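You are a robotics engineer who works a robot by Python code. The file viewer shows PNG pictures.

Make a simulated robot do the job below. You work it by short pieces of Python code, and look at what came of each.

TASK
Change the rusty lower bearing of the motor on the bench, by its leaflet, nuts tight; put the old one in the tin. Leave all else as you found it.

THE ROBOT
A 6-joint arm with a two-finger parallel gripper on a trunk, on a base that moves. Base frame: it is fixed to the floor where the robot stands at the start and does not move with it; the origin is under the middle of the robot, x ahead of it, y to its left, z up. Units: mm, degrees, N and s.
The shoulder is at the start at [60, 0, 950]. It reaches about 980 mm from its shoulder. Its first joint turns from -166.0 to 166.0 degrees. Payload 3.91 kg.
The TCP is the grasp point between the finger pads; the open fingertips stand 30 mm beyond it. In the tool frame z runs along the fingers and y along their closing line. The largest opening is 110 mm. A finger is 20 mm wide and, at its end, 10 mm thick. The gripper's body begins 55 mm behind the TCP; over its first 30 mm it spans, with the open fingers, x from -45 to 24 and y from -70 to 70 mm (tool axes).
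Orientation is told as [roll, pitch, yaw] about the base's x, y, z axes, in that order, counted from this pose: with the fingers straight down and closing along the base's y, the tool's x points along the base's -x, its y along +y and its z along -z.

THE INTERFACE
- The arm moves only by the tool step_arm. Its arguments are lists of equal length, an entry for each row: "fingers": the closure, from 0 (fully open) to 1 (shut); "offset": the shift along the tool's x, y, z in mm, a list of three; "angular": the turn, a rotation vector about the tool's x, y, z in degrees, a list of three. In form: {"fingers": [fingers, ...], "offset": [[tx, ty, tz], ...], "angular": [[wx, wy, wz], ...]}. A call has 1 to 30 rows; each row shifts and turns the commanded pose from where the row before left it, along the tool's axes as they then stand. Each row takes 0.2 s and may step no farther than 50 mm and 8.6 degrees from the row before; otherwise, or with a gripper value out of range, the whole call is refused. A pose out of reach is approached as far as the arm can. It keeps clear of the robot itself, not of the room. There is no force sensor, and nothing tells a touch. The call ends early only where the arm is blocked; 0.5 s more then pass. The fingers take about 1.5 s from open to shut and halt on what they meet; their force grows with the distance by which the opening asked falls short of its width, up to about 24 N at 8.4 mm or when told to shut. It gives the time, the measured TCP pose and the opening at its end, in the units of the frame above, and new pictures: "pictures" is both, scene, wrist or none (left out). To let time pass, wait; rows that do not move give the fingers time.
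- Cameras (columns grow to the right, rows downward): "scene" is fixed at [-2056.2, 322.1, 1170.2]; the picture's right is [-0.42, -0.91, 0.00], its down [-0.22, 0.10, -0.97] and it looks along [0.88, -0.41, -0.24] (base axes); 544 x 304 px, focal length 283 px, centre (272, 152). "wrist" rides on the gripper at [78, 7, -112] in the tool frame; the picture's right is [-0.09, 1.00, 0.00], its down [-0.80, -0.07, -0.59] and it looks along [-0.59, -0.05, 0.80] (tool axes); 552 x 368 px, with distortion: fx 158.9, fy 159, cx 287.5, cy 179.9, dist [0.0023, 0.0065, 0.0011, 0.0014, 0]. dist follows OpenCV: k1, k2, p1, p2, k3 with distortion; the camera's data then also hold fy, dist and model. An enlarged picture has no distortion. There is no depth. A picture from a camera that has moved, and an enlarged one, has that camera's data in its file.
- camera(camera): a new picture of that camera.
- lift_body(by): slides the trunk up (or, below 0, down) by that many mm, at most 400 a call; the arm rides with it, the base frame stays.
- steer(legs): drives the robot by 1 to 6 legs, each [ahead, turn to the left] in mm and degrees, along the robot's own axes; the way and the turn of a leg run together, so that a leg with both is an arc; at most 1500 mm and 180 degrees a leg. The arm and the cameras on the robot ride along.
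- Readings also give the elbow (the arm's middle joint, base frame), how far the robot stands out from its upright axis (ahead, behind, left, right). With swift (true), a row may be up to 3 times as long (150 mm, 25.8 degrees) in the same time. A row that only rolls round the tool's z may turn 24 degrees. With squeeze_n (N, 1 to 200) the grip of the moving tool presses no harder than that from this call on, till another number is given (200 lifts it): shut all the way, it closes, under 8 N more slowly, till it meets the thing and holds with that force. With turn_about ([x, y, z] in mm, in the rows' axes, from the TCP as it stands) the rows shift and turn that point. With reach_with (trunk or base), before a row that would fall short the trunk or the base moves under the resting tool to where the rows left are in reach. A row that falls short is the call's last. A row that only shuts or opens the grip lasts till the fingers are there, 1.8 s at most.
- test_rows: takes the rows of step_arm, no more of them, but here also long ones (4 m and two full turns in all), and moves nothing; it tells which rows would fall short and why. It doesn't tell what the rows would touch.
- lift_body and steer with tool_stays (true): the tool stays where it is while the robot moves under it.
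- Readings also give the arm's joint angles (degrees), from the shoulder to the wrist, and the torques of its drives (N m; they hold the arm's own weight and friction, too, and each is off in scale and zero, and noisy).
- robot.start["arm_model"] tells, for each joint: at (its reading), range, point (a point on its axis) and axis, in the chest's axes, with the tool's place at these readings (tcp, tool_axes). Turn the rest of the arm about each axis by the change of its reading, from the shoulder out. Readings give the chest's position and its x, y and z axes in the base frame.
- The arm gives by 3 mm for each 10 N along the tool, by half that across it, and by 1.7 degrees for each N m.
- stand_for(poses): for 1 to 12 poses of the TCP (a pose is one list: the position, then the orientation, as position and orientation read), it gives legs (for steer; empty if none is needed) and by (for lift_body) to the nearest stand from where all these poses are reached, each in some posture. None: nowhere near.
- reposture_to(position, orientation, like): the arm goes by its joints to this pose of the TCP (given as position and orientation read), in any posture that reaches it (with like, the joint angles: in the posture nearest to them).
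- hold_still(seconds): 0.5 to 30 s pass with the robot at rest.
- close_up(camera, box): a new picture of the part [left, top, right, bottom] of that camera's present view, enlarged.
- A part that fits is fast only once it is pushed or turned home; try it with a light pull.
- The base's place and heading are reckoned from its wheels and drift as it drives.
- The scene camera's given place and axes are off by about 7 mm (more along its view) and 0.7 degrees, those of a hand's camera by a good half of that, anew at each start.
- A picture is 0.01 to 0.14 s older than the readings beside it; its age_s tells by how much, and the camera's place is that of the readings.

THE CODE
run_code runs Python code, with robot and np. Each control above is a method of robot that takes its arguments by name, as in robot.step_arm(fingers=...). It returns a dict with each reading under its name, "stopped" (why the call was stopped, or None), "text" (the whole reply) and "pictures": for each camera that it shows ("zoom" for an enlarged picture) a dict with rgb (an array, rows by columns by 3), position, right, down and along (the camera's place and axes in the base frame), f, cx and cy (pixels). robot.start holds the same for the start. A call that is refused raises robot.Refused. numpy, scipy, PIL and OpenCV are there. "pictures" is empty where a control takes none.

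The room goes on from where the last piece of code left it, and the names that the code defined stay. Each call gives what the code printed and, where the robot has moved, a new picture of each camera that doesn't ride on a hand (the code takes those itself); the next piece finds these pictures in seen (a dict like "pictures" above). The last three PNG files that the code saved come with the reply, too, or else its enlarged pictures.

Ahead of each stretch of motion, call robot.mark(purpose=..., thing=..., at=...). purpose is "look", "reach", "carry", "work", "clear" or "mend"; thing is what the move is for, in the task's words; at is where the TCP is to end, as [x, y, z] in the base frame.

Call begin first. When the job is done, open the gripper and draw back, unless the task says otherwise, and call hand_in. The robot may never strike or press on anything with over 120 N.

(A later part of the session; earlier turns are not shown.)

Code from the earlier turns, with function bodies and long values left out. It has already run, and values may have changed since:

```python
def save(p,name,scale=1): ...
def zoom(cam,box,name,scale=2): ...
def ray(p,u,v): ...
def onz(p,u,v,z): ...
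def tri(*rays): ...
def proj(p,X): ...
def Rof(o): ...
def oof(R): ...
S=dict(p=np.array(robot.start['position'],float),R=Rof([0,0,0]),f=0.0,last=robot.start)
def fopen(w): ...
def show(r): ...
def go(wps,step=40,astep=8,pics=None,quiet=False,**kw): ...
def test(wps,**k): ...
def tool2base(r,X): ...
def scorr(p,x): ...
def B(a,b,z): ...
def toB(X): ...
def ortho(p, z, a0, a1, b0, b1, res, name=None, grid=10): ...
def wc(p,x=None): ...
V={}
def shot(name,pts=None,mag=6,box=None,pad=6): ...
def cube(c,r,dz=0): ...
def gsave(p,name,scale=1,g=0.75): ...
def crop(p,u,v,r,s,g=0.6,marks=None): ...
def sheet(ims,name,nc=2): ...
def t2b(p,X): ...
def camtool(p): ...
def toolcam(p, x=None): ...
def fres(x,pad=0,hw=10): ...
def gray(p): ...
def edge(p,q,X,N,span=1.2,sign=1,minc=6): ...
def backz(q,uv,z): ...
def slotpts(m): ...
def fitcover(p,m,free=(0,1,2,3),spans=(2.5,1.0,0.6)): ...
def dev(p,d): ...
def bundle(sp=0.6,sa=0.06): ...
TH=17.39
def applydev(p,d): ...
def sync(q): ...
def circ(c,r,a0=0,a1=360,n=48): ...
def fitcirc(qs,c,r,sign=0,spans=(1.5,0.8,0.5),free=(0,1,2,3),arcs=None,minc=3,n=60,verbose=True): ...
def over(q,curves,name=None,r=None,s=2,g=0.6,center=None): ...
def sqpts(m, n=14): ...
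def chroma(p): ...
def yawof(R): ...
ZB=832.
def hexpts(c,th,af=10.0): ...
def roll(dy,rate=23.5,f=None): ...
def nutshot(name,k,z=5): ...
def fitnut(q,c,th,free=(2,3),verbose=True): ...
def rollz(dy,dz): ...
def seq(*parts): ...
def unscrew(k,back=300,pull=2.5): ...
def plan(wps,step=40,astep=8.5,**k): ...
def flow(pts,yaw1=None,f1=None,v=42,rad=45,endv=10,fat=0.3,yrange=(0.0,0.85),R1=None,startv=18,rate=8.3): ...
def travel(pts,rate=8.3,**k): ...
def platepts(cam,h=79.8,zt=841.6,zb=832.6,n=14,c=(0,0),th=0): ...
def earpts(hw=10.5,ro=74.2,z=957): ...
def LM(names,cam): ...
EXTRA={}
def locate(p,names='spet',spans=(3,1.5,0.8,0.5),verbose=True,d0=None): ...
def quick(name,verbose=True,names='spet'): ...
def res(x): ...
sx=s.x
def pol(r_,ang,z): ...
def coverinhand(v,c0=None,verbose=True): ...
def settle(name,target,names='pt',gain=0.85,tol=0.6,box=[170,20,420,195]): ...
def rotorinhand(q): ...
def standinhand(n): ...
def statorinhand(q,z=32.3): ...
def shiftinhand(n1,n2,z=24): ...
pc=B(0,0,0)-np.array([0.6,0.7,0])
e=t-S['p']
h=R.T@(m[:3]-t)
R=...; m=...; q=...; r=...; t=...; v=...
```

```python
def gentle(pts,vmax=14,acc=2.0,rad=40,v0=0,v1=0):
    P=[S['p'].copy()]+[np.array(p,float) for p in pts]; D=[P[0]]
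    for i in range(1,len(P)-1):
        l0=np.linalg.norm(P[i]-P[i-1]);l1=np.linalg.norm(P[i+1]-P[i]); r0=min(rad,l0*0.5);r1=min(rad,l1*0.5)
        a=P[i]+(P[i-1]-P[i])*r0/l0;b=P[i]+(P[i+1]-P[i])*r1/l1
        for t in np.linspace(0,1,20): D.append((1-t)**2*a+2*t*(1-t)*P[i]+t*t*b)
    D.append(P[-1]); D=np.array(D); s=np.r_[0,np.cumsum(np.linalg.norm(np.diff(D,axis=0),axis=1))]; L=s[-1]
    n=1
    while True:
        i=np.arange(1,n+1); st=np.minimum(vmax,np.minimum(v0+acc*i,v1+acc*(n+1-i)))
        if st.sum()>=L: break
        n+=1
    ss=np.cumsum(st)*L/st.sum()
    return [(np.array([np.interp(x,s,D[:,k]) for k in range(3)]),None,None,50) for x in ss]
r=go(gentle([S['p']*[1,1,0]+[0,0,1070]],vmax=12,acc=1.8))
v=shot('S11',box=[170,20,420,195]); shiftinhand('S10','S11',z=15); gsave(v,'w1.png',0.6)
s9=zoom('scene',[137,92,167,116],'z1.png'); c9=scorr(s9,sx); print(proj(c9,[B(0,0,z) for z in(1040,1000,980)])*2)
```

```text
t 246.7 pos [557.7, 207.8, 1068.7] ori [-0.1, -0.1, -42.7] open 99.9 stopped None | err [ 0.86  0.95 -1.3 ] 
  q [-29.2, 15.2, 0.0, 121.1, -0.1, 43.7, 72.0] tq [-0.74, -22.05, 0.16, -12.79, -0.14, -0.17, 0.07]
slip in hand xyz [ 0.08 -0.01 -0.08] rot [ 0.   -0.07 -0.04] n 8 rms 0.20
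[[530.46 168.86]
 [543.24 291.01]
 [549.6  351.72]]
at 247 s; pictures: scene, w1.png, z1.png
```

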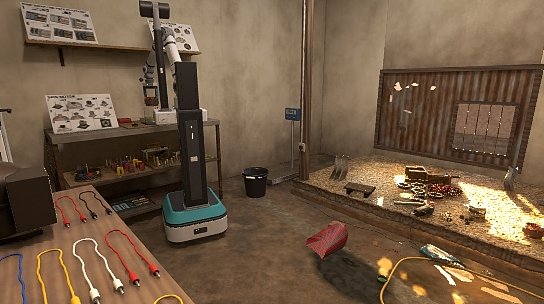

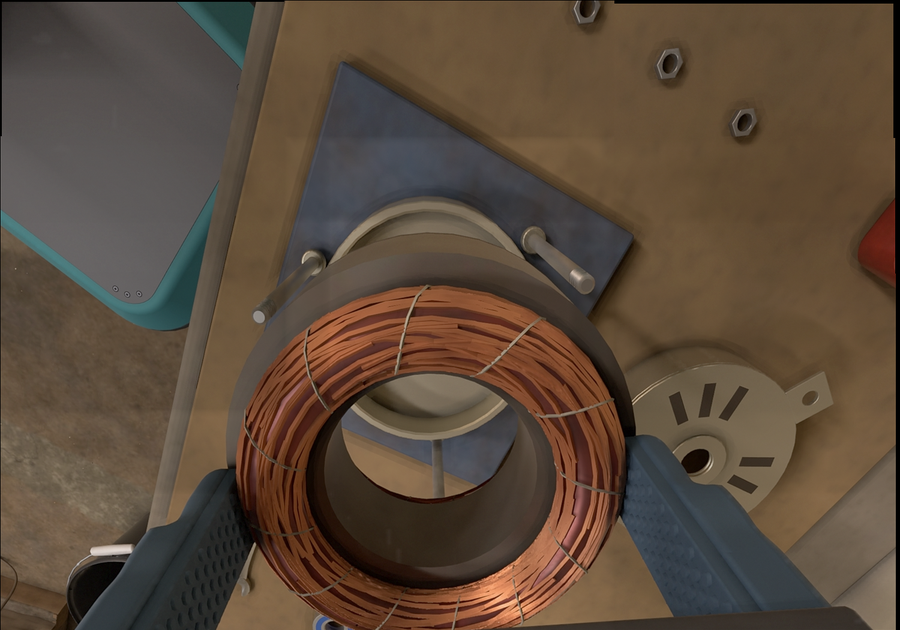

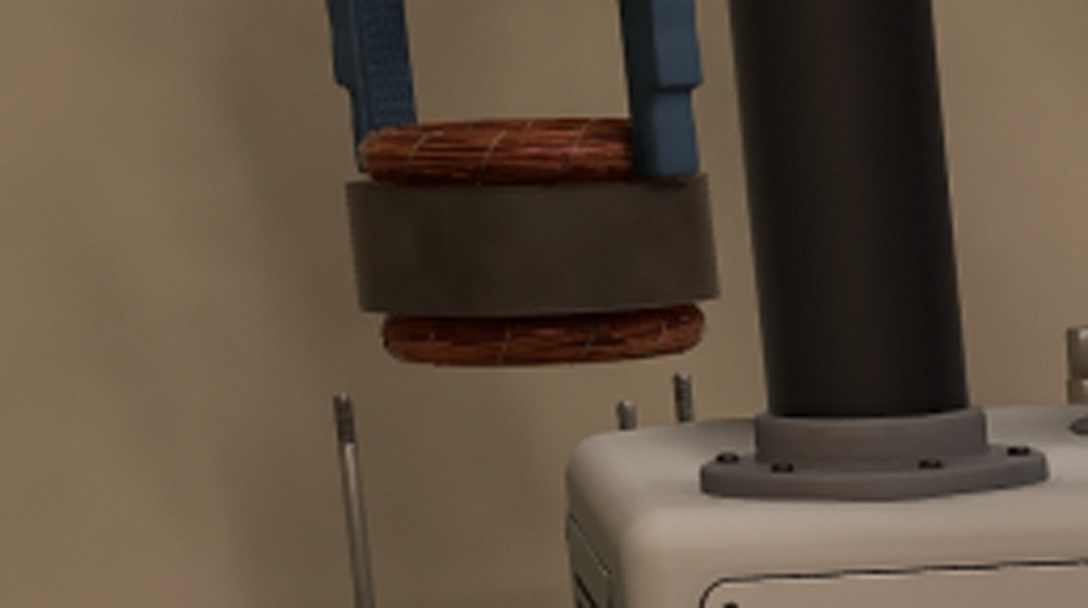

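```python
STA=B(145,-150,ZB)
robot.mark(purpose='carry',thing='stator',at=(STA+[0,0,90]).tolist())
r=go(gentle([STA*[1,1,0]+[0,0,1070],STA+[0,0,97]],vmax=16,acc=1.8,rad=55))
v=shot('S12',box=[170,20,420,195]); shiftinhand('S11','S12',z=15); print(camtool(v)[0]-STA); gsave(v,'w1.png',0.6)
```

```text
t 253.6 pos [741.3, 106.1, 927.3] ori [-0.1, -0.1, -42.7] open 99.9 stopped None | err [ 1.1  -0.89 -1.7 ] 
  q [-10.9, 43.9, 0.0, 97.9, -0.1, 38.1, 53.7] tq [-0.31, -33.84, 0.02, -11.72, -0.14, 0.05, 0.07]
slip in hand xyz [-0.02 -0.01  0.3 ] rot [-0.62 -0.49 -0.03] n 8 rms 0.72
[ 0.63 -1.47 94.56]
at 254 s; pictures: scene, w1.png
```

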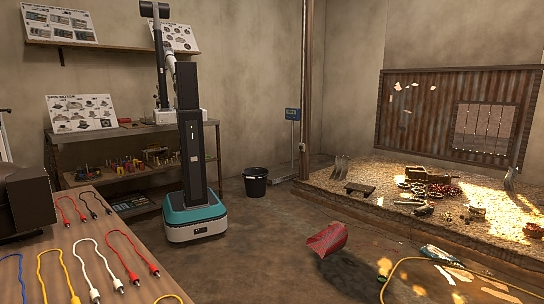

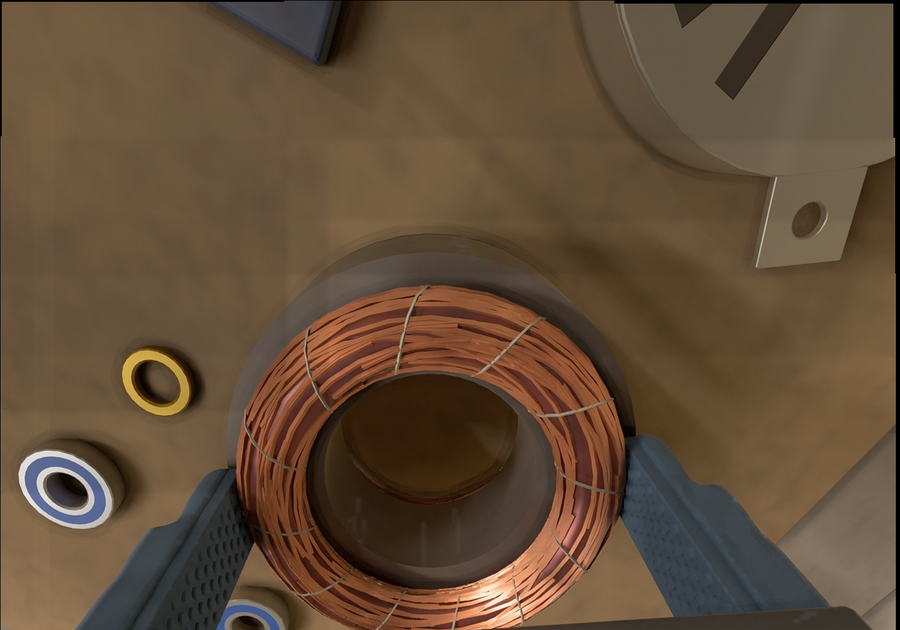

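```python
r=go(gentle([S['p']+[0,0,-9.5]],vmax=1.6,acc=1.0))
if r['joint torques'][1]<-28.5: r=go(gentle([S['p']+[0,0,-2.5]],vmax=1.0,acc=1.0))
assert r['joint torques'][1]>-29.5
robot.mark(purpose='clear',thing='stator',at=(STA+[0,0,200]).tolist())
r=go([(None,None,0.0)])
v=shot('S13',box=[170,20,420,195]); t,R=camtool(v); m=fitcirc([v],t+[0,0,-31.5],29.28,0,free=(0,1,2),spans=(1.5,0.7,0.5)); print('in hand',R.T@(m[:3]-t)); STAm=m.copy(); shiftinhand('S9','S13',z=15)
robot.mark(purpose='reach',thing='rusty lower bearing',at=B(0,0,892).tolist())
r=travel([STA+[0,0,200],B(0,0,1040),B(0,0,1005)],f1=fopen(48),fat=0.25)
v=shot('O1',box=[170,20,420,195]); q=locate(v,'pt'); qO1=q; print('true-cmd',camtool(q)[0]-S['p']); gsave(v,'w1.png',0.8,0.6)
s6=zoom('scene',[143,113,158,126],'z1.png')
```

```text
t 255.3 pos [741.6, 106.3, 921.1] ori [0.0, 0.2, -42.8] open 99.9 stopped None | err [ 1.4  -0.69  1.6 ] 
  q [-10.9, 44.7, 0.0, 97.6, 0.3, 37.7, 53.4] tq [-0.96, -29.23, -0.11, -8.93, -0.4, 0.39, 0.26]
t 256.0 pos [739.8, 105.8, 921.7] ori [0.0, 0.0, -42.7] open 99.9 stopped None | err [-0.4  -1.19  4.7 ] 
  q [-10.9, 44.6, 0.0, 97.9, -0.1, 37.4, 53.8] tq [-1.33, -26.28, -0.22, -8.25, 0.13, -0.29, 0.18]
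t 256.7 pos [740.2, 106.0, 919.6] ori [-0.3, -0.1, -42.8] open 109.9 stopped None | err [-0.   -0.99  2.6 ] 
  q [-11.1, 45.0, 0.0, 97.5, -0.5, 37.6, 54.2] tq [-1.57, -20.03, 0.01, -6.09, -0.04, -0.12, 0.17]
circle [739.8  106.12 888.74  29.28] B [ 144.35 -150.72  888.74] inl 43 / 47
in hand [ 0.28 -0.44 30.31]
slip in hand xyz [-0.45 -0.51 -0.68] rot [-1.67  0.13  0.01] n 6 rms 0.66
t 259.9 pos [556.5, 206.0, 1005.3] ori [-0.1, 0.1, -42.9] open 47.7 stopped None | err [-0.5 -0.8  0.3] 
  q [-29.1, 22.2, 0.0, 123.9, 0.3, 34.0, 71.6] tq [-0.59, -15.5, -0.06, -6.91, -0.13, -0.17, 0.08]
located: n [39, 12, 2, 0] dev [ 0.08  0.07 -0.02 -1.22  0.87  0.17] sd [0.08 0.12 0.16] B [  -1.25   -0.75 1003.97] ori [ -0.06   0.18 -42.74]
true-cmd [-0.97 -1.09 -1.03]
at 260 s; pictures: scene, w1.png, z1.png
```

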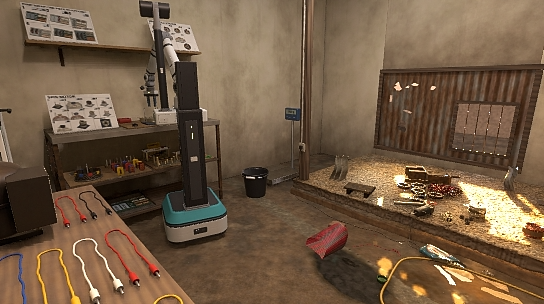

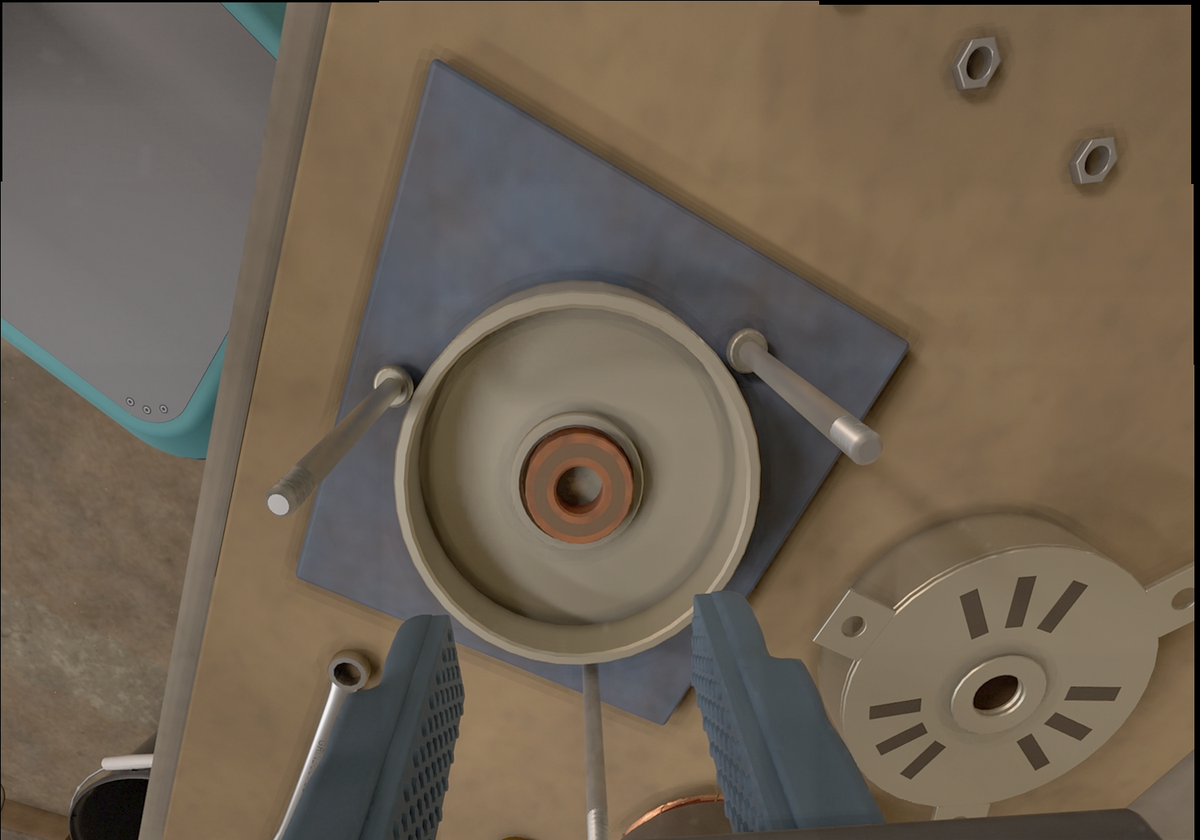

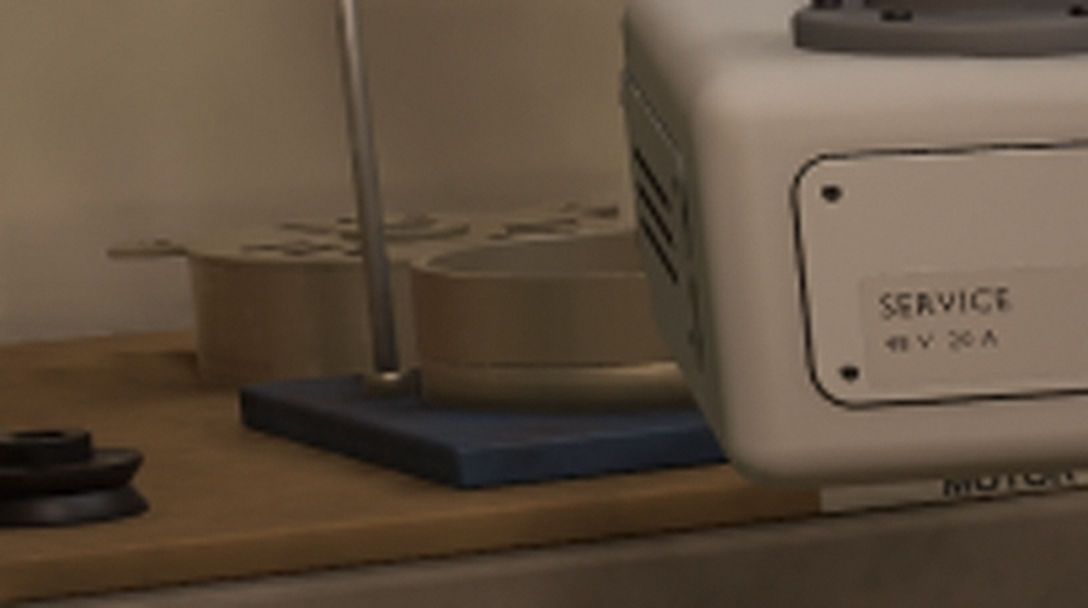

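```python
q=qO1
a=fitcirc([chroma(q)],B(0,0,867),14.68,1,free=(0,1,2),minc=5,spans=(1.5,0.8,0.5))
a1=fitcirc([chroma(q)],B(0,0,867),14.68,1,free=(2,3),minc=5,spans=(1.5,0.8,0.5))
b=fitcirc([q],B(0,0,861),21.5,0,free=(2,3),spans=(1.5,0.8,0.5))
c=fitcirc([q],B(0,0,879),52,0,free=(2,3),spans=(1.5,0.8,0.5))
d=fitcirc([chroma(q)],B(0,0,879),55.3,-1,free=(2,3),spans=(1.5,0.8,0.5),arcs=[(-130,40)],minc=10)
over(q,[circ(m[:3],m[3],n=48)[0] for m in(a1,b)]+[circ(a1[:3],17.5)[0]],'c1.png',r=110,s=5,g=0.55)
over(q,[circ(m[:3],m[3],n=96)[0] for m in(c,d)],'c2.png',s=2,g=0.55);
```

```text
circle [557.7  207.38 866.73  14.68] B [  0.85   0.35 866.73] inl 60 / 60
circle [557.   206.8  866.9   14.51] B [  0.    0.  866.9] inl 13 / 37
circle [557.   206.8  859.97  21.68] B [  0.     0.   859.97] inl 37 / 59
circle [557.   206.8  879.97  52.51] B [  0.     0.   879.97] inl 56 / 56
circle [557.   206.8  879.45  55.56] B [  0.     0.   879.45] inl 54 / 56
at 260 s; pictures: c1.png, c2.png
```

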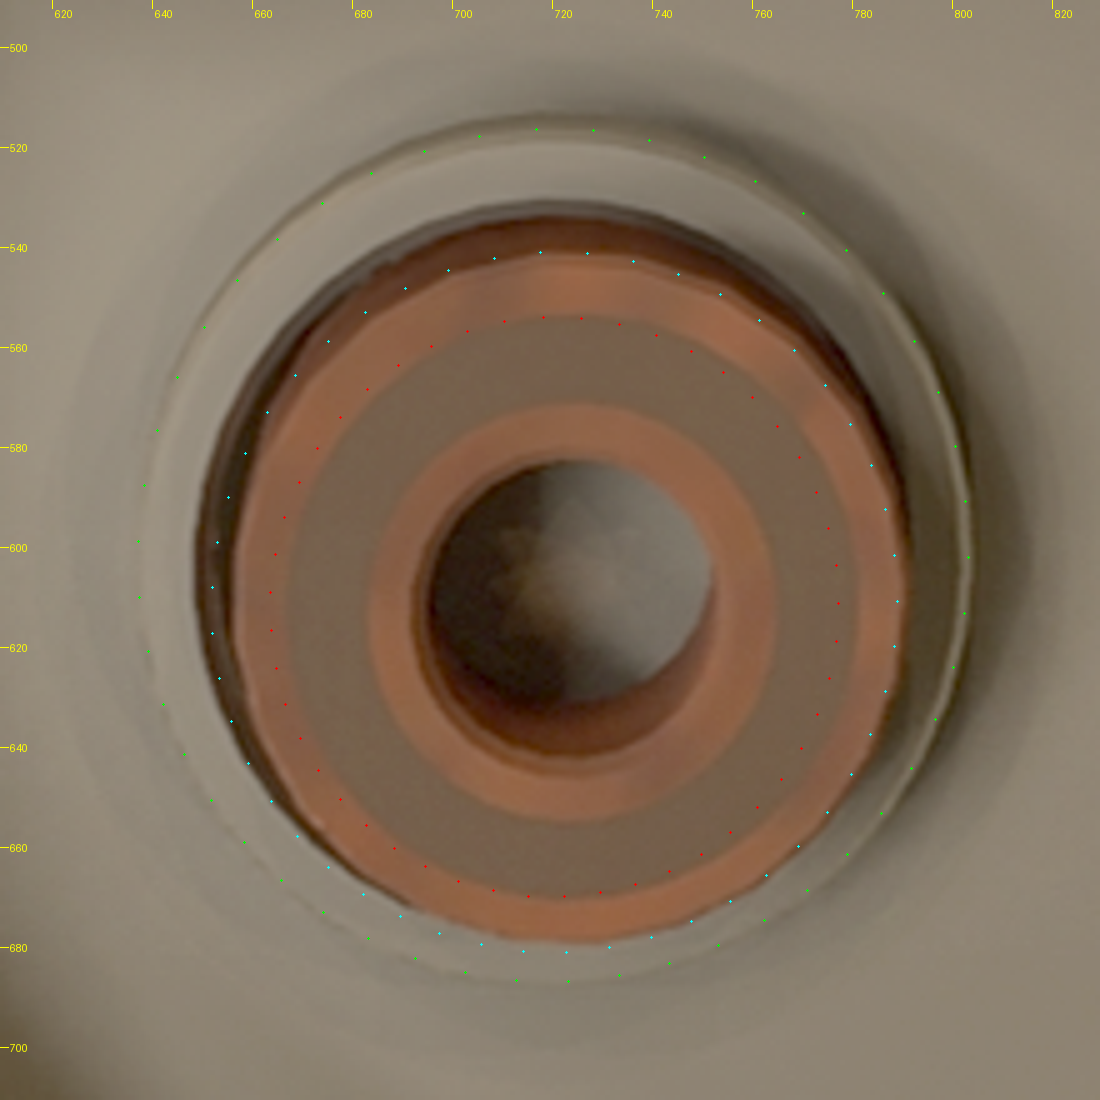

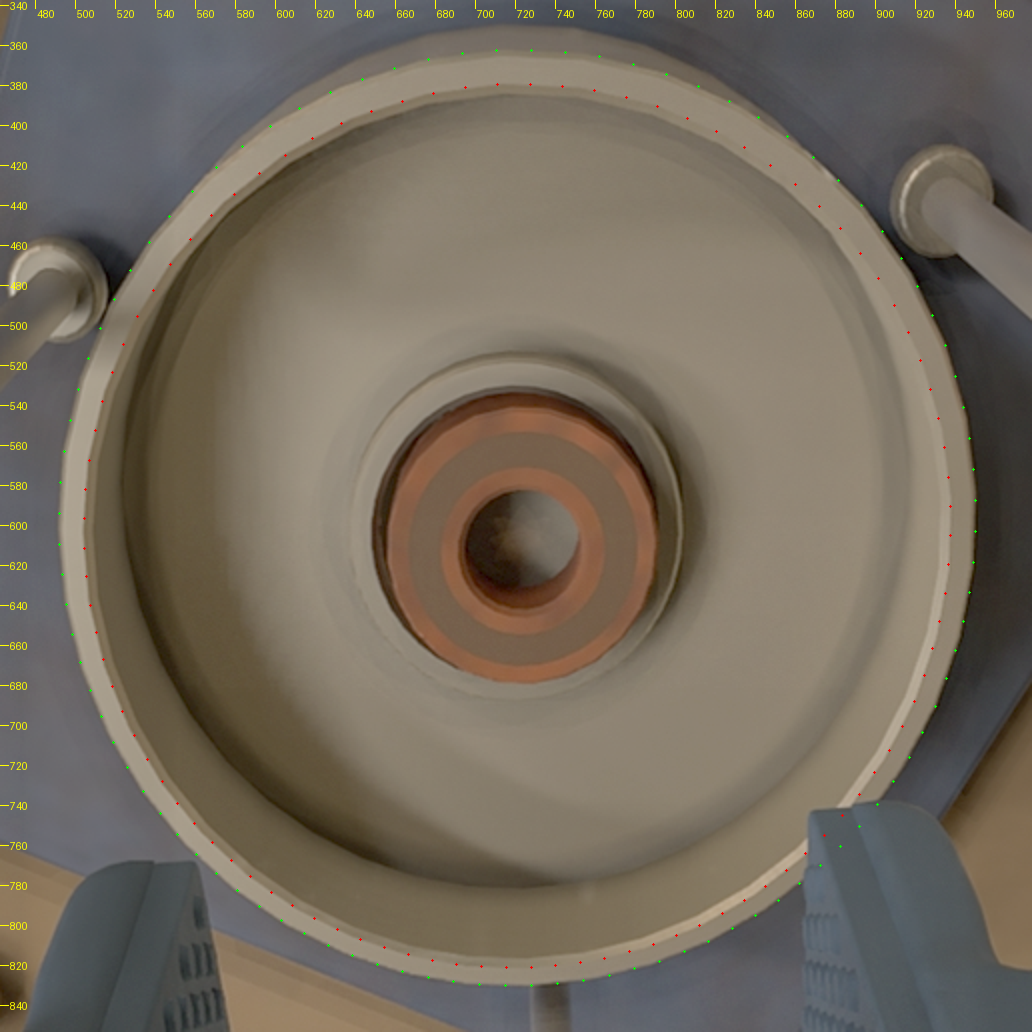

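```python
EXTRA['h']=[(*circ(B(0,0,879.97),52.5,n=48),'g',0,5,0.12)]
S['p']=S['p']+[-0.5,-0.5,-0.5]
ob=B(0.8,0.3,0)
r=go([(ob+[0,0,960],None,None,23),(ob+[0,0,930],None,None,15)])
v=shot('O2',box=[170,20,420,195]); q=locate(v,'pth'); print('true-cmd',camtool(q)[0]-S['p']); gsave(v,'w1.png',0.7,0.6)
s6=zoom('scene',[138,98,166,120],'z1.png')
```

```text
t 261.3 pos [558.8, 208.4, 930.1] ori [-0.1, 0.1, -42.9] open 47.7 stopped None | err [1.13 1.07 0.1 ] 
  q [-29.1, 31.9, 0.0, 124.4, 0.4, 23.8, 71.5] tq [-0.97, -18.07, 0.09, -5.42, -0.23, -0.11, 0.11]
located: n [36, 12, 6, 0, 39] dev [ 0.05  0.14 -0.02 -2.05  0.56 -0.09] sd [0.04 0.06 0.06] B [  1.72   0.01 930.42] ori [ -0.08   0.21 -42.78]
true-cmd [ 0.96 -0.01  0.42]
at 261 s; pictures: scene, w1.png, z1.png
```

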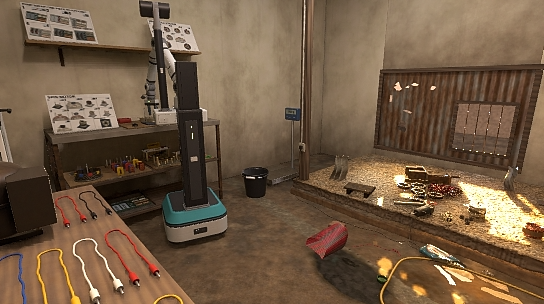

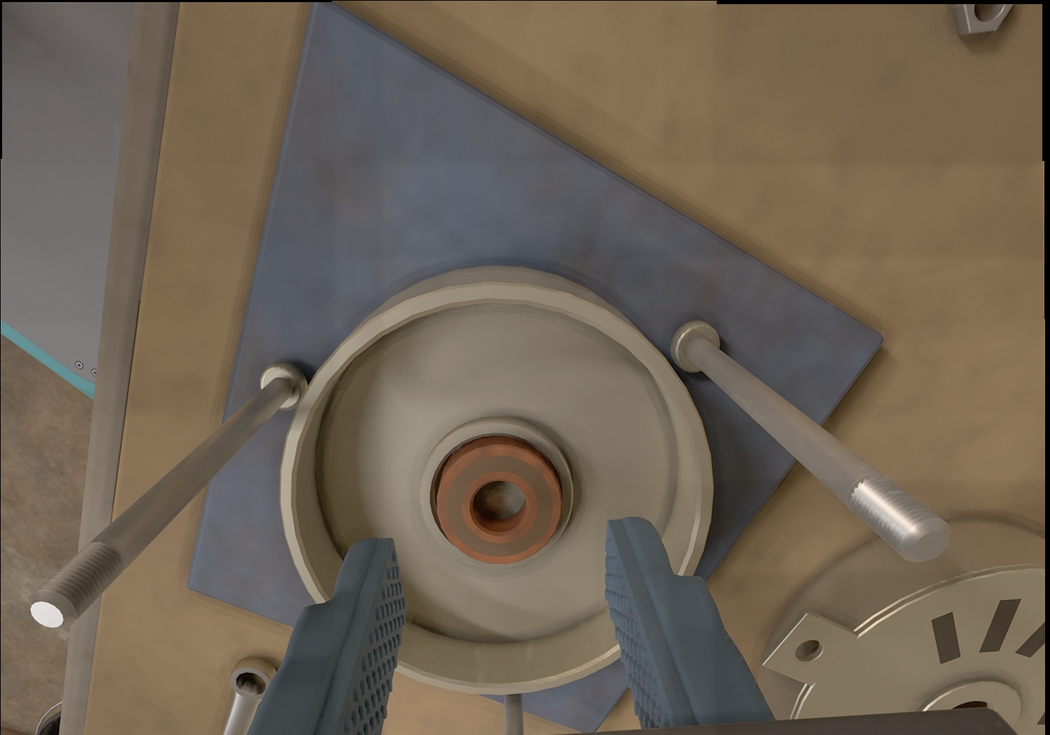

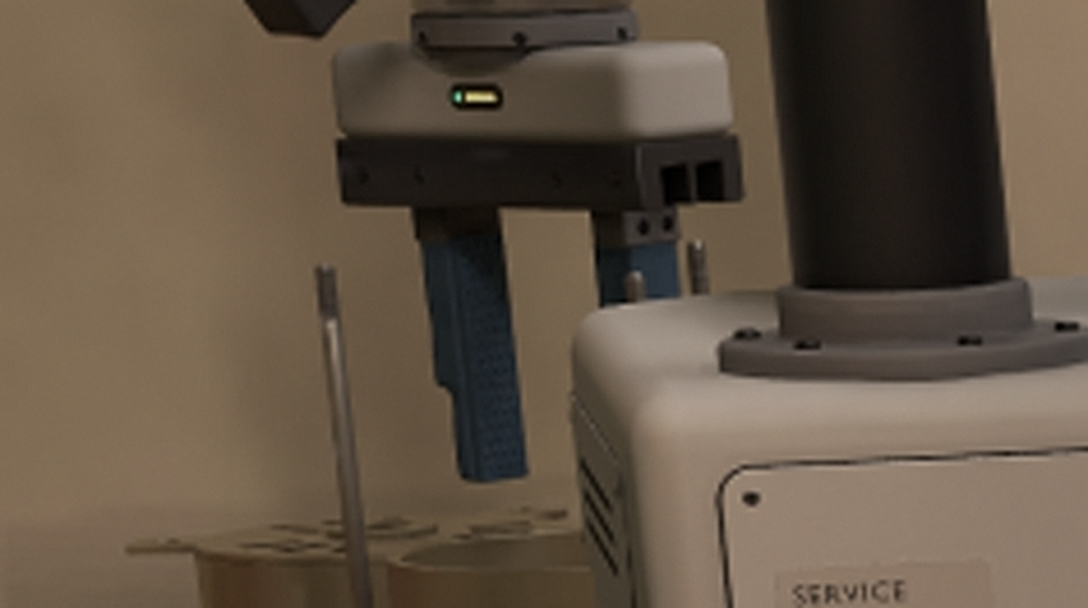

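```python
S['p']=S['p']+[0.6,0,0.3]
r=go([(ob+[0,0,905],None,None,9),(ob+[0,0,892.2],None,None,4.3)])
q,W=settle('O3',ob+[0,0,892.2],names='pth',gain=0.6,tol=0.8); qO3=q
b=fitcirc([qO1,locate(V['O2'],'pth',verbose=False),qO3],B(0,0,860.5),18.5,1,free=(2,3),spans=(1.0,0.6),arcs=[(100,240)]*3)
a=fitcirc([chroma(qO3)],B(0.8,0.3,866.8),14.68,1,free=(0,1,2),minc=5,spans=(1.5,0.8,0.5))
over(qO3,[circ(b[:3],b[3])[0]],'c1.png',r=170,s=3)
robot.mark(purpose='carry',thing='rusty lower bearing',at=B(247,172,868).tolist())
r=go(W+[(None,None,1.0)])
r=go([(ob+[0,0,900],None,None,2.7),(ob+[0,0,935],None,None,9)])
v=shot('O4',box=[170,20,420,195]); q=locate(v,'pth'); qO4=q; print('true-cmd',camtool(q)[0]-S['p']); gsave(v,'w1.png',0.7,0.6)
```

```text
t 262.9 pos [559.1, 207.4, 891.2] ori [-0.1, 0.1, -42.9] open 47.7 stopped None | err [ 1.43  0.07 -1.  ] 
  q [-29.1, 37.2, 0.0, 124.0, 0.4, 18.9, 71.4] tq [-0.27, -19.27, -0.19, -4.85, -0.14, -0.11, 0.04]
located: n [30, 0, 0, 0, 29] dev [-0.01  0.09 -0.03 -1.59  0.12  0.79] sd [0.06 0.06 0.11] B [  1.52  -0.09 892.09] ori [ -0.09   0.13 -42.73]
true-cmd [ 0.8  -0.16 -0.11]
circle [557.   206.8  861.28  18.76] B [  0.     0.   861.28] inl 180 / 180
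circle [557.74 207.38 866.89  14.68] B [  0.88   0.33 866.89] inl 60 / 60
t 263.9 pos [558.8, 207.3, 891.0] ori [-0.2, 0.1, -42.9] open 33.7 stopped None | err [ 0.65  0.07 -1.13] 
  q [-29.1, 37.3, 0.0, 124.0, 0.5, 19.0, 71.4] tq [-0.69, -19.03, -0.12, -5.76, -0.27, -0.32, 0.15]
t 265.7 pos [557.8, 207.9, 932.8] ori [-0.1, 0.1, -42.9] open 33.7 stopped None | err [ 0.13  0.57 -2.2 ] 
  q [-29.3, 31.4, 0.0, 124.5, 0.3, 24.2, 71.7] tq [-0.9, -17.67, 0.07, -5.96, -0.26, -0.03, 0.13]
located: n [38, 12, 6, 0, 35] dev [ 0.05  0.11  0.06 -1.24 -0.1   1.21] sd [0.04 0.06 0.06] B [  0.75   1.15 933.65] ori [ -0.08   0.23 -42.8 ]
true-cmd [-0.31  0.8  -1.35]
at 266 s; pictures: scene, c1.png, w1.png
```

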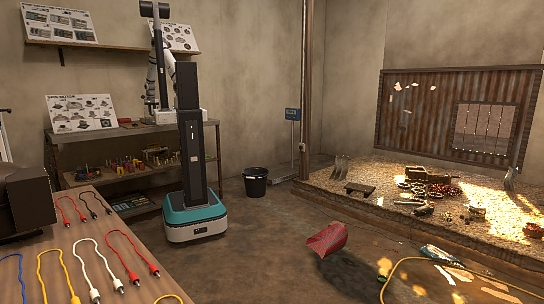

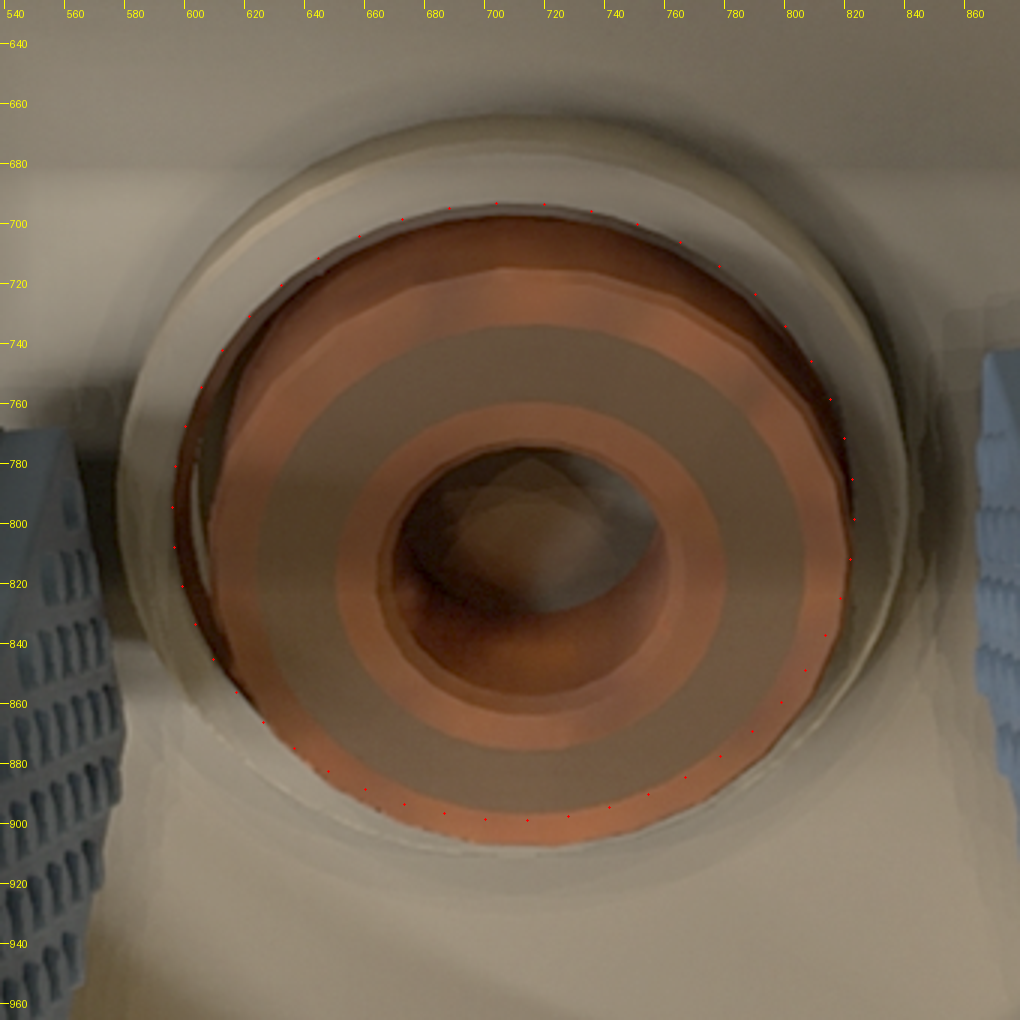

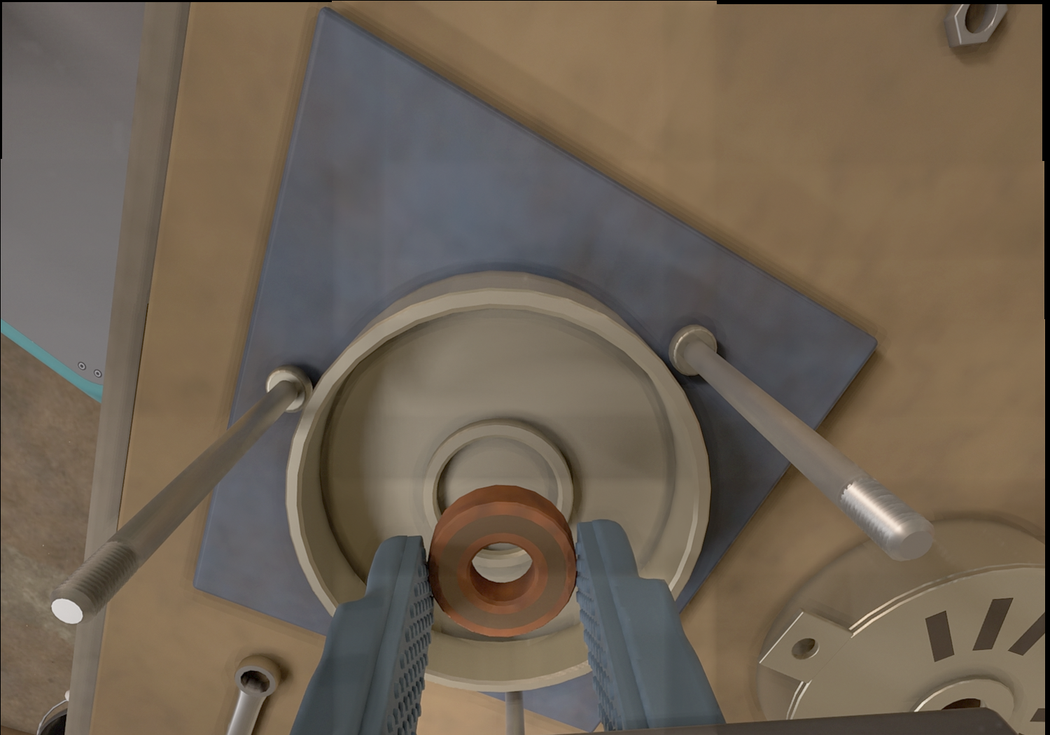

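```python
seat=fitcirc([qO4],B(0,0,861.3),18.76,1,free=(0,1),spans=(1.0,0.6),arcs=[(60,220)])
TIN=B(243,160,ZB)
r=travel([ob+[0,0,1025],TIN+[0,0,193],TIN+[0,0,130]],yaw1=TH,yrange=(0.25,0.8),rad=30)
v=shot('T1',box=[170,20,470,195]); gsave(v,'w1.png',0.6,0.6)
ortho(wc(v),862,150,330,90,300,0.25,'o1.png',10);
```

```text
circle [556.98 206.78 861.3   18.76] B [ -0.03  -0.01 861.3 ] inl 41 / 41
t 269.2 pos [742.4, 434.9, 961.9] ori [0.2, -0.1, 17.1] open 33.7 stopped None | err [ 1.33  2.79 -0.1 ] 
  q [-38.0, 59.2, 0.0, 59.5, 0.1, 61.2, 20.7] tq [-0.3, -28.7, 0.05, -9.42, -0.06, 0.01, 0.01]
at 269 s; pictures: scene, w1.png, o1.png
```

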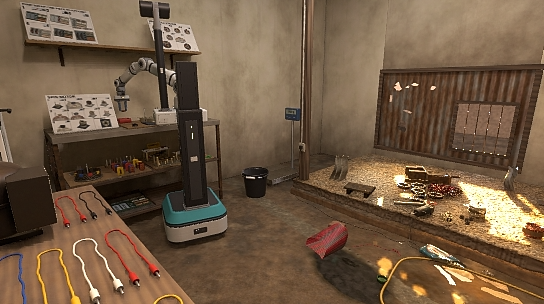

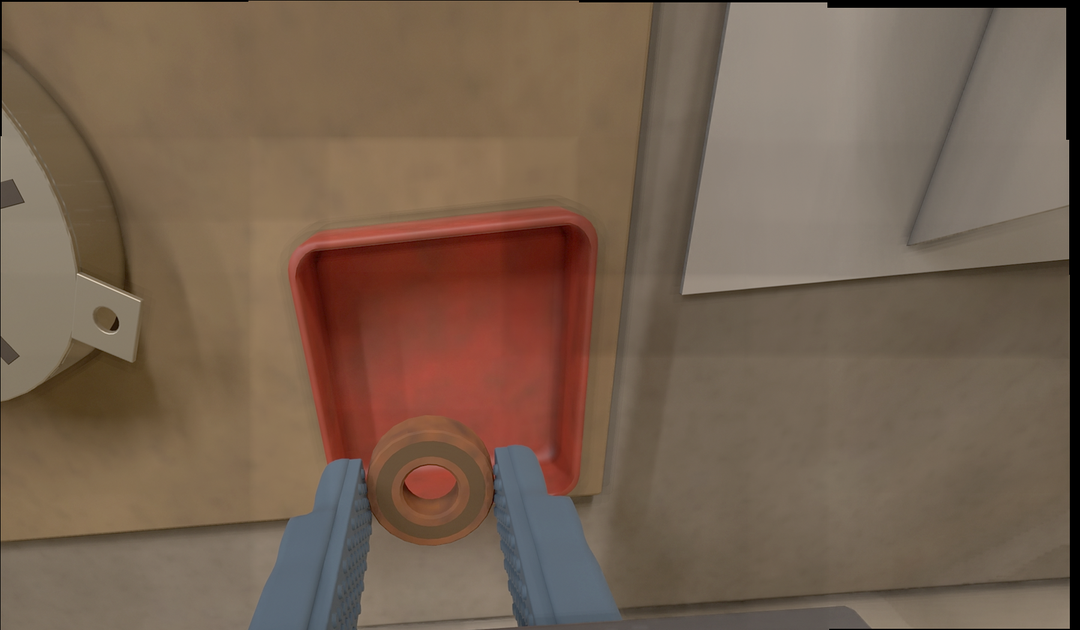

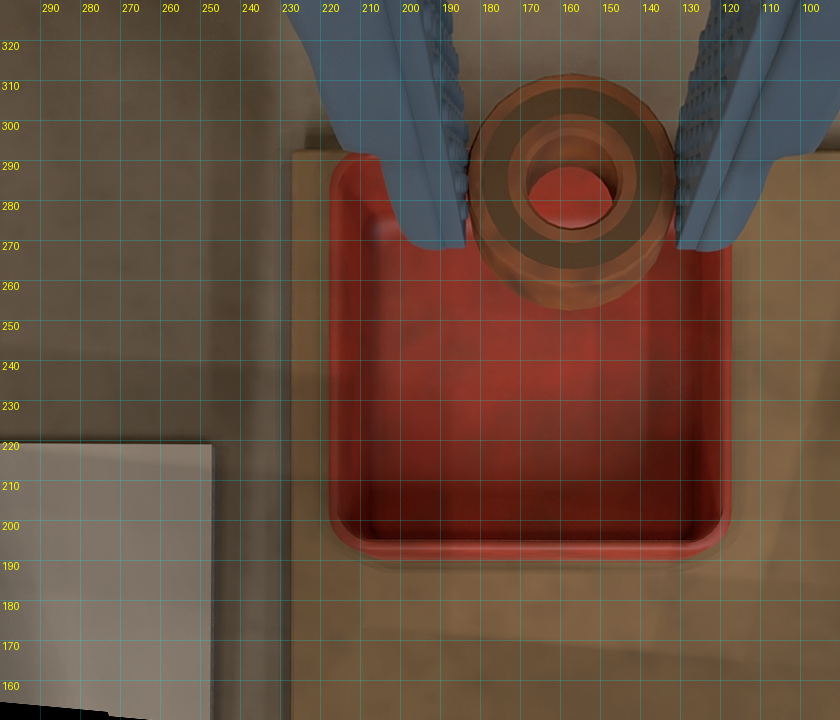

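```python
r=go([(TIN+[0,0,75],None,None,28),(TIN+[0,0,46],None,None,15),(TIN+[0,0,38],None,None,2.7)])
robot.mark(purpose='clear',thing='rusty lower bearing',at=(TIN+[0,0,150]).tolist())
r=go([(None,None,fopen(47))])
v=shot('T2',box=[190,40,400,195]); gsave(v,'w1.png',0.6,0.6); t,R=camtool(v)
a=fitcirc([chroma(v)],t+[0,0,-25.5],14.68,1,free=(0,1,2),minc=5,spans=(2.5,1.2,0.5)); print(R.T@(a[:3]-t))
NB=B(30,-240.5,ZB)
robot.mark(purpose='reach',thing='new bearing',at=(NB+[0,0,36]).tolist())
r=travel([TIN+[0,0,185],B(150,-60,1030),NB+[0,0,170],NB+[0,0,62]],yaw1=TH-60,yrange=(0.25,0.8),rad=60)
v=shot('B1',box=[190,40,400,195]); gsave(v,'w2.png',0.6,0.6); t,R=camtool(v)
a=fitcirc([chroma(v)],NB+[0,0,10],14.68,1,free=(0,1,2),minc=15,spans=(4,2,0.8,0.5)); print('in hand',R.T@(a[:3]-t),'tcp-cmd',t-S['p'])
```

```text
t 270.9 pos [742.5, 431.0, 871.9] ori [0.1, -0.2, 17.1] open 33.7 stopped None | err [ 1.43 -1.11  1.9 ] 
  q [-37.8, 66.7, 0.0, 59.3, 0.1, 53.9, 20.6] tq [0.33, -25.62, -0.02, -7.52, -0.29, 0.07, 0.1]
t 271.7 pos [742.5, 431.2, 869.6] ori [0.2, -0.2, 17.1] open 46.8 stopped None | err [ 1.43 -0.91 -0.4 ] 
  q [-37.8, 66.7, 0.0, 59.6, 0.1, 53.5, 20.6] tq [-0.55, -30.02, 0.15, -8.83, -0.08, -0.02, 0.07]
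circle [742.53 431.05 845.07  14.68] B [244.07 158.55 845.07] inl 60 / 60
[ 0.03  0.77 22.57]
t 276.2 pos [658.3, -13.5, 893.4] ori [-0.2, 0.2, -42.8] open 46.8 stopped None | err [ 0.79  0.24 -0.6 ] 
  q [1.5, 40.2, 0.0, 115.8, 0.0, 24.1, 41.4] tq [-0.97, -20.61, 0.17, -5.59, -0.19, -0.11, 0.12]
circle [658.59 -13.06 842.26  14.68] B [  31.24 -240.18  842.26] inl 60 / 60
in hand [ 0.28  1.02 50.28] tcp-cmd [ 0.6  -0.22 -1.46]
at 276 s; pictures: scene, w1.png, w2.png
```

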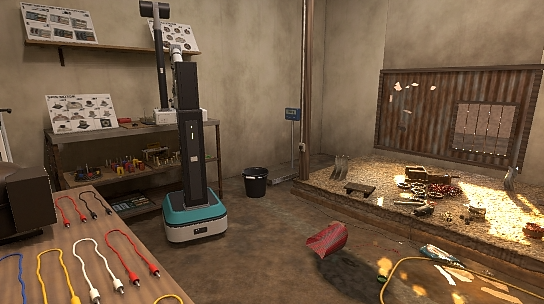

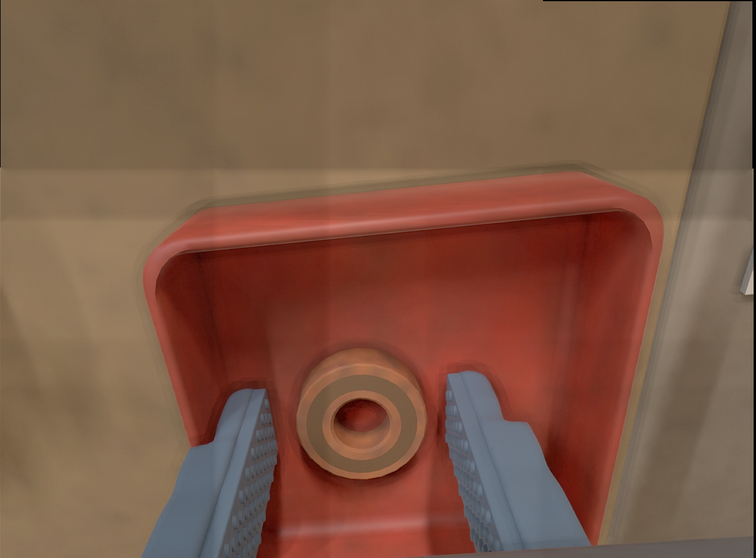

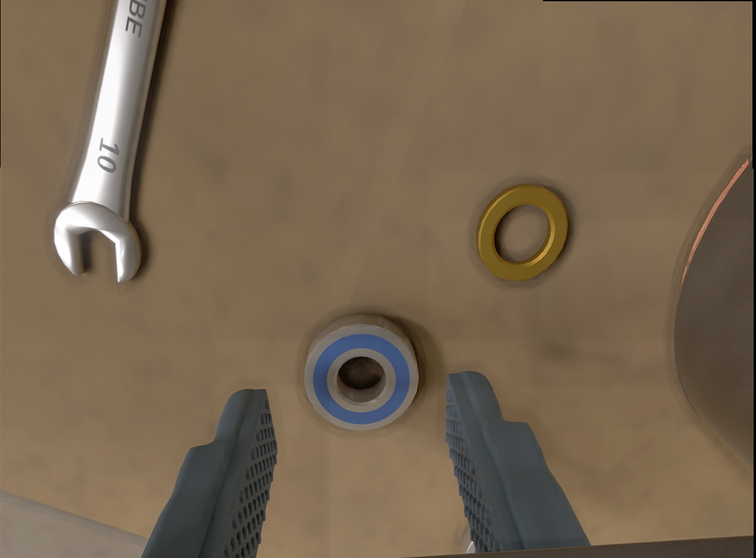

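```python
def ringinhand(n,z,r_=14.68,box=[230,100,350,195],chrom=True,sign=1,free=(0,1,2),v=None,spans=(2.5,1.2,0.6)):
    v=shot(n,box=box) if v is None else v; t,R=camtool(v)
    m=fitcirc([chroma(v) if chrom else v],t+R@np.array([0,0,z]),r_,sign,free=free,minc=12 if chrom else 3,spans=spans,verbose=False); h=R.T@(m[:3]-t); print('in hand',h); return h
r=go([(S['p']+S['R']@np.array([0.2,0.8,17]),None,None,9),(S['p']+S['R']@np.array([0.2,0.8,24.7]),None,None,4)])
h=ringinhand('B2',25.4)
d=h-[0,0,25.3]
r=go(([(S['p']+S['R']@(0.7*d),None,None)] if np.linalg.norm(d)>0.8 else [])+[(None,None,1.0)])
robot.mark(purpose='carry',thing='new bearing',at=B(0,0,892).tolist())
r=travel([NB+[0,0,195],B(0,0,1030),B(0,0,935)],rad=35,endv=9)
v=shot('B3',box=[170,20,420,195]); q=locate(v,'pth'); t,R=camtool(q); print('true-cmd',t-S['p']); h=ringinhand('',25.4,v=q); print('bearing at',toB(t+R@h)); gsave(v,'w1.png',0.6,0.6)
```

```text
t 277.2 pos [657.0, -13.7, 866.9] ori [-0.2, 0.2, -42.8] open 46.8 stopped None | err [-0.9  -0.68 -2.4 ] 
  q [1.6, 43.4, 0.0, 115.4, 0.0, 21.4, 41.3] tq [-0.36, -21.62, -0.13, -4.95, -0.08, -0.12, 0.04]
in hand [ 0.28  1.51 25.38]
t 278.3 pos [657.6, -11.4, 867.2] ori [-0.2, 0.2, -42.8] open 33.8 stopped None | err [-0.87  0.7  -2.05] 
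  q [1.3, 43.3, 0.0, 115.3, -0.1, 21.5, 41.6] tq [-0.93, -21.36, 0.22, -4.86, -0.21, -0.04, 0.12]
t 281.6 pos [557.7, 206.7, 934.1] ori [-0.2, 0.2, -42.8] open 33.8 stopped None | err [ 0.7 -0.1 -0.9] 
  q [-29.2, 31.1, 0.0, 124.8, 0.1, 24.2, 72.0] tq [-0.52, -18.18, -0.35, -5.26, -0.05, -0.13, 0.07]
located: n [37, 12, 7, 0, 31] dev [ 0.08  0.08  0.04 -0.88 -0.06  1.39] sd [0.04 0.07 0.07] B [ -0.88  -0.12 934.75] ori [ -0.14   0.16 -42.9 ]
true-cmd [-0.81 -0.38 -0.25]
in hand [-1.02 -0.   26.11]
bearing at [ -0.47  -0.97 908.63]
at 282 s; pictures: scene, w1.png
```

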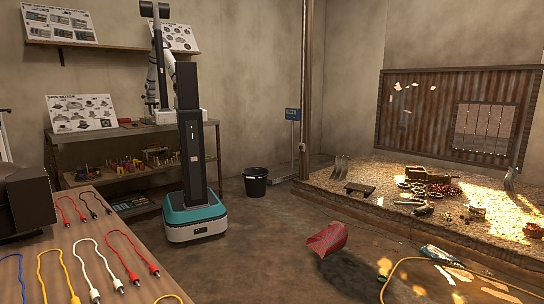

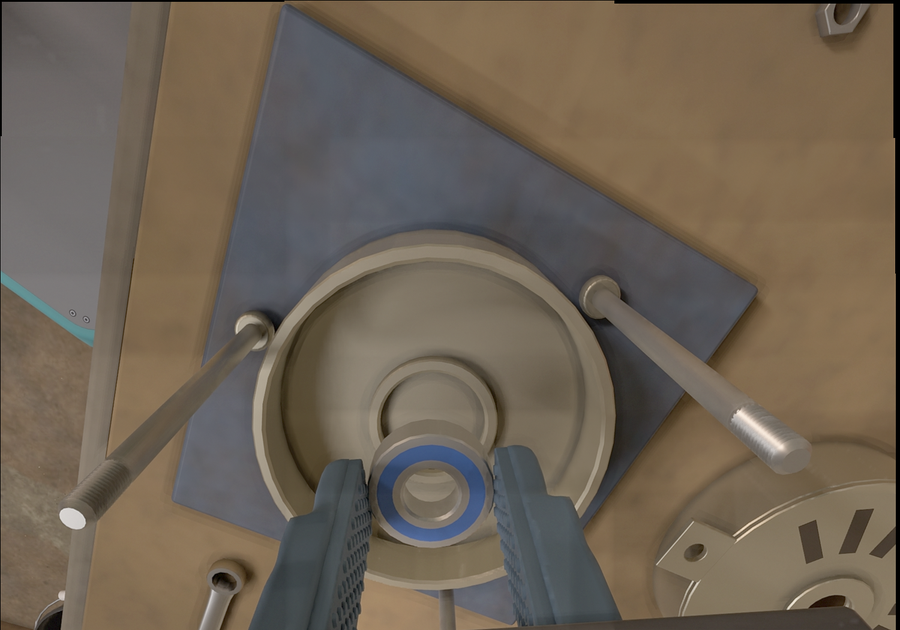

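```python
hb=h.copy(); offb=S['R']@np.array([hb[0],hb[1],0]); S['p']=S['p']+[-0.6,-0.3,0]
tb=B(0,0,0)-offb
r=go([(tb+[0,0,910],None,None,9),(tb+[0,0,900.5],None,None,3.2)])
v=shot('B4',box=[170,20,420,195]); q=locate(v,'ph'); t,R=camtool(q); e=t-S['p']; print('true-cmd',e); h=ringinhand('',26,v=q); print('bearing at',toB(t+R@h))
over(q,[circ(B(0,0,861.3),18.76)[0]],'c1.png',r=170,s=3);
```

```text
t 283.3 pos [555.4, 207.6, 898.2] ori [-0.2, 0.2, -42.8] open 33.8 stopped None | err [-0.85  0.11 -2.3 ] 
  q [-29.4, 35.8, 0.0, 124.8, 0.1, 19.5, 72.2] tq [-0.87, -19.13, 0.2, -4.95, -0.27, -0.12, 0.12]
located: n [33, 29] dev [-0.04  0.07  0.05 -0.93 -0.76  1.06] sd [0.06 0.07 0.1 ] B [ -2.29   0.88 900.21] ori [ -0.16   0.14 -42.96]
true-cmd [-1.7  -0.54 -0.29]
in hand [-1.01 -0.01 26.1 ]
bearing at [ -1.89   0.02 874.1 ]
at 283 s; pictures: scene, c1.png
```

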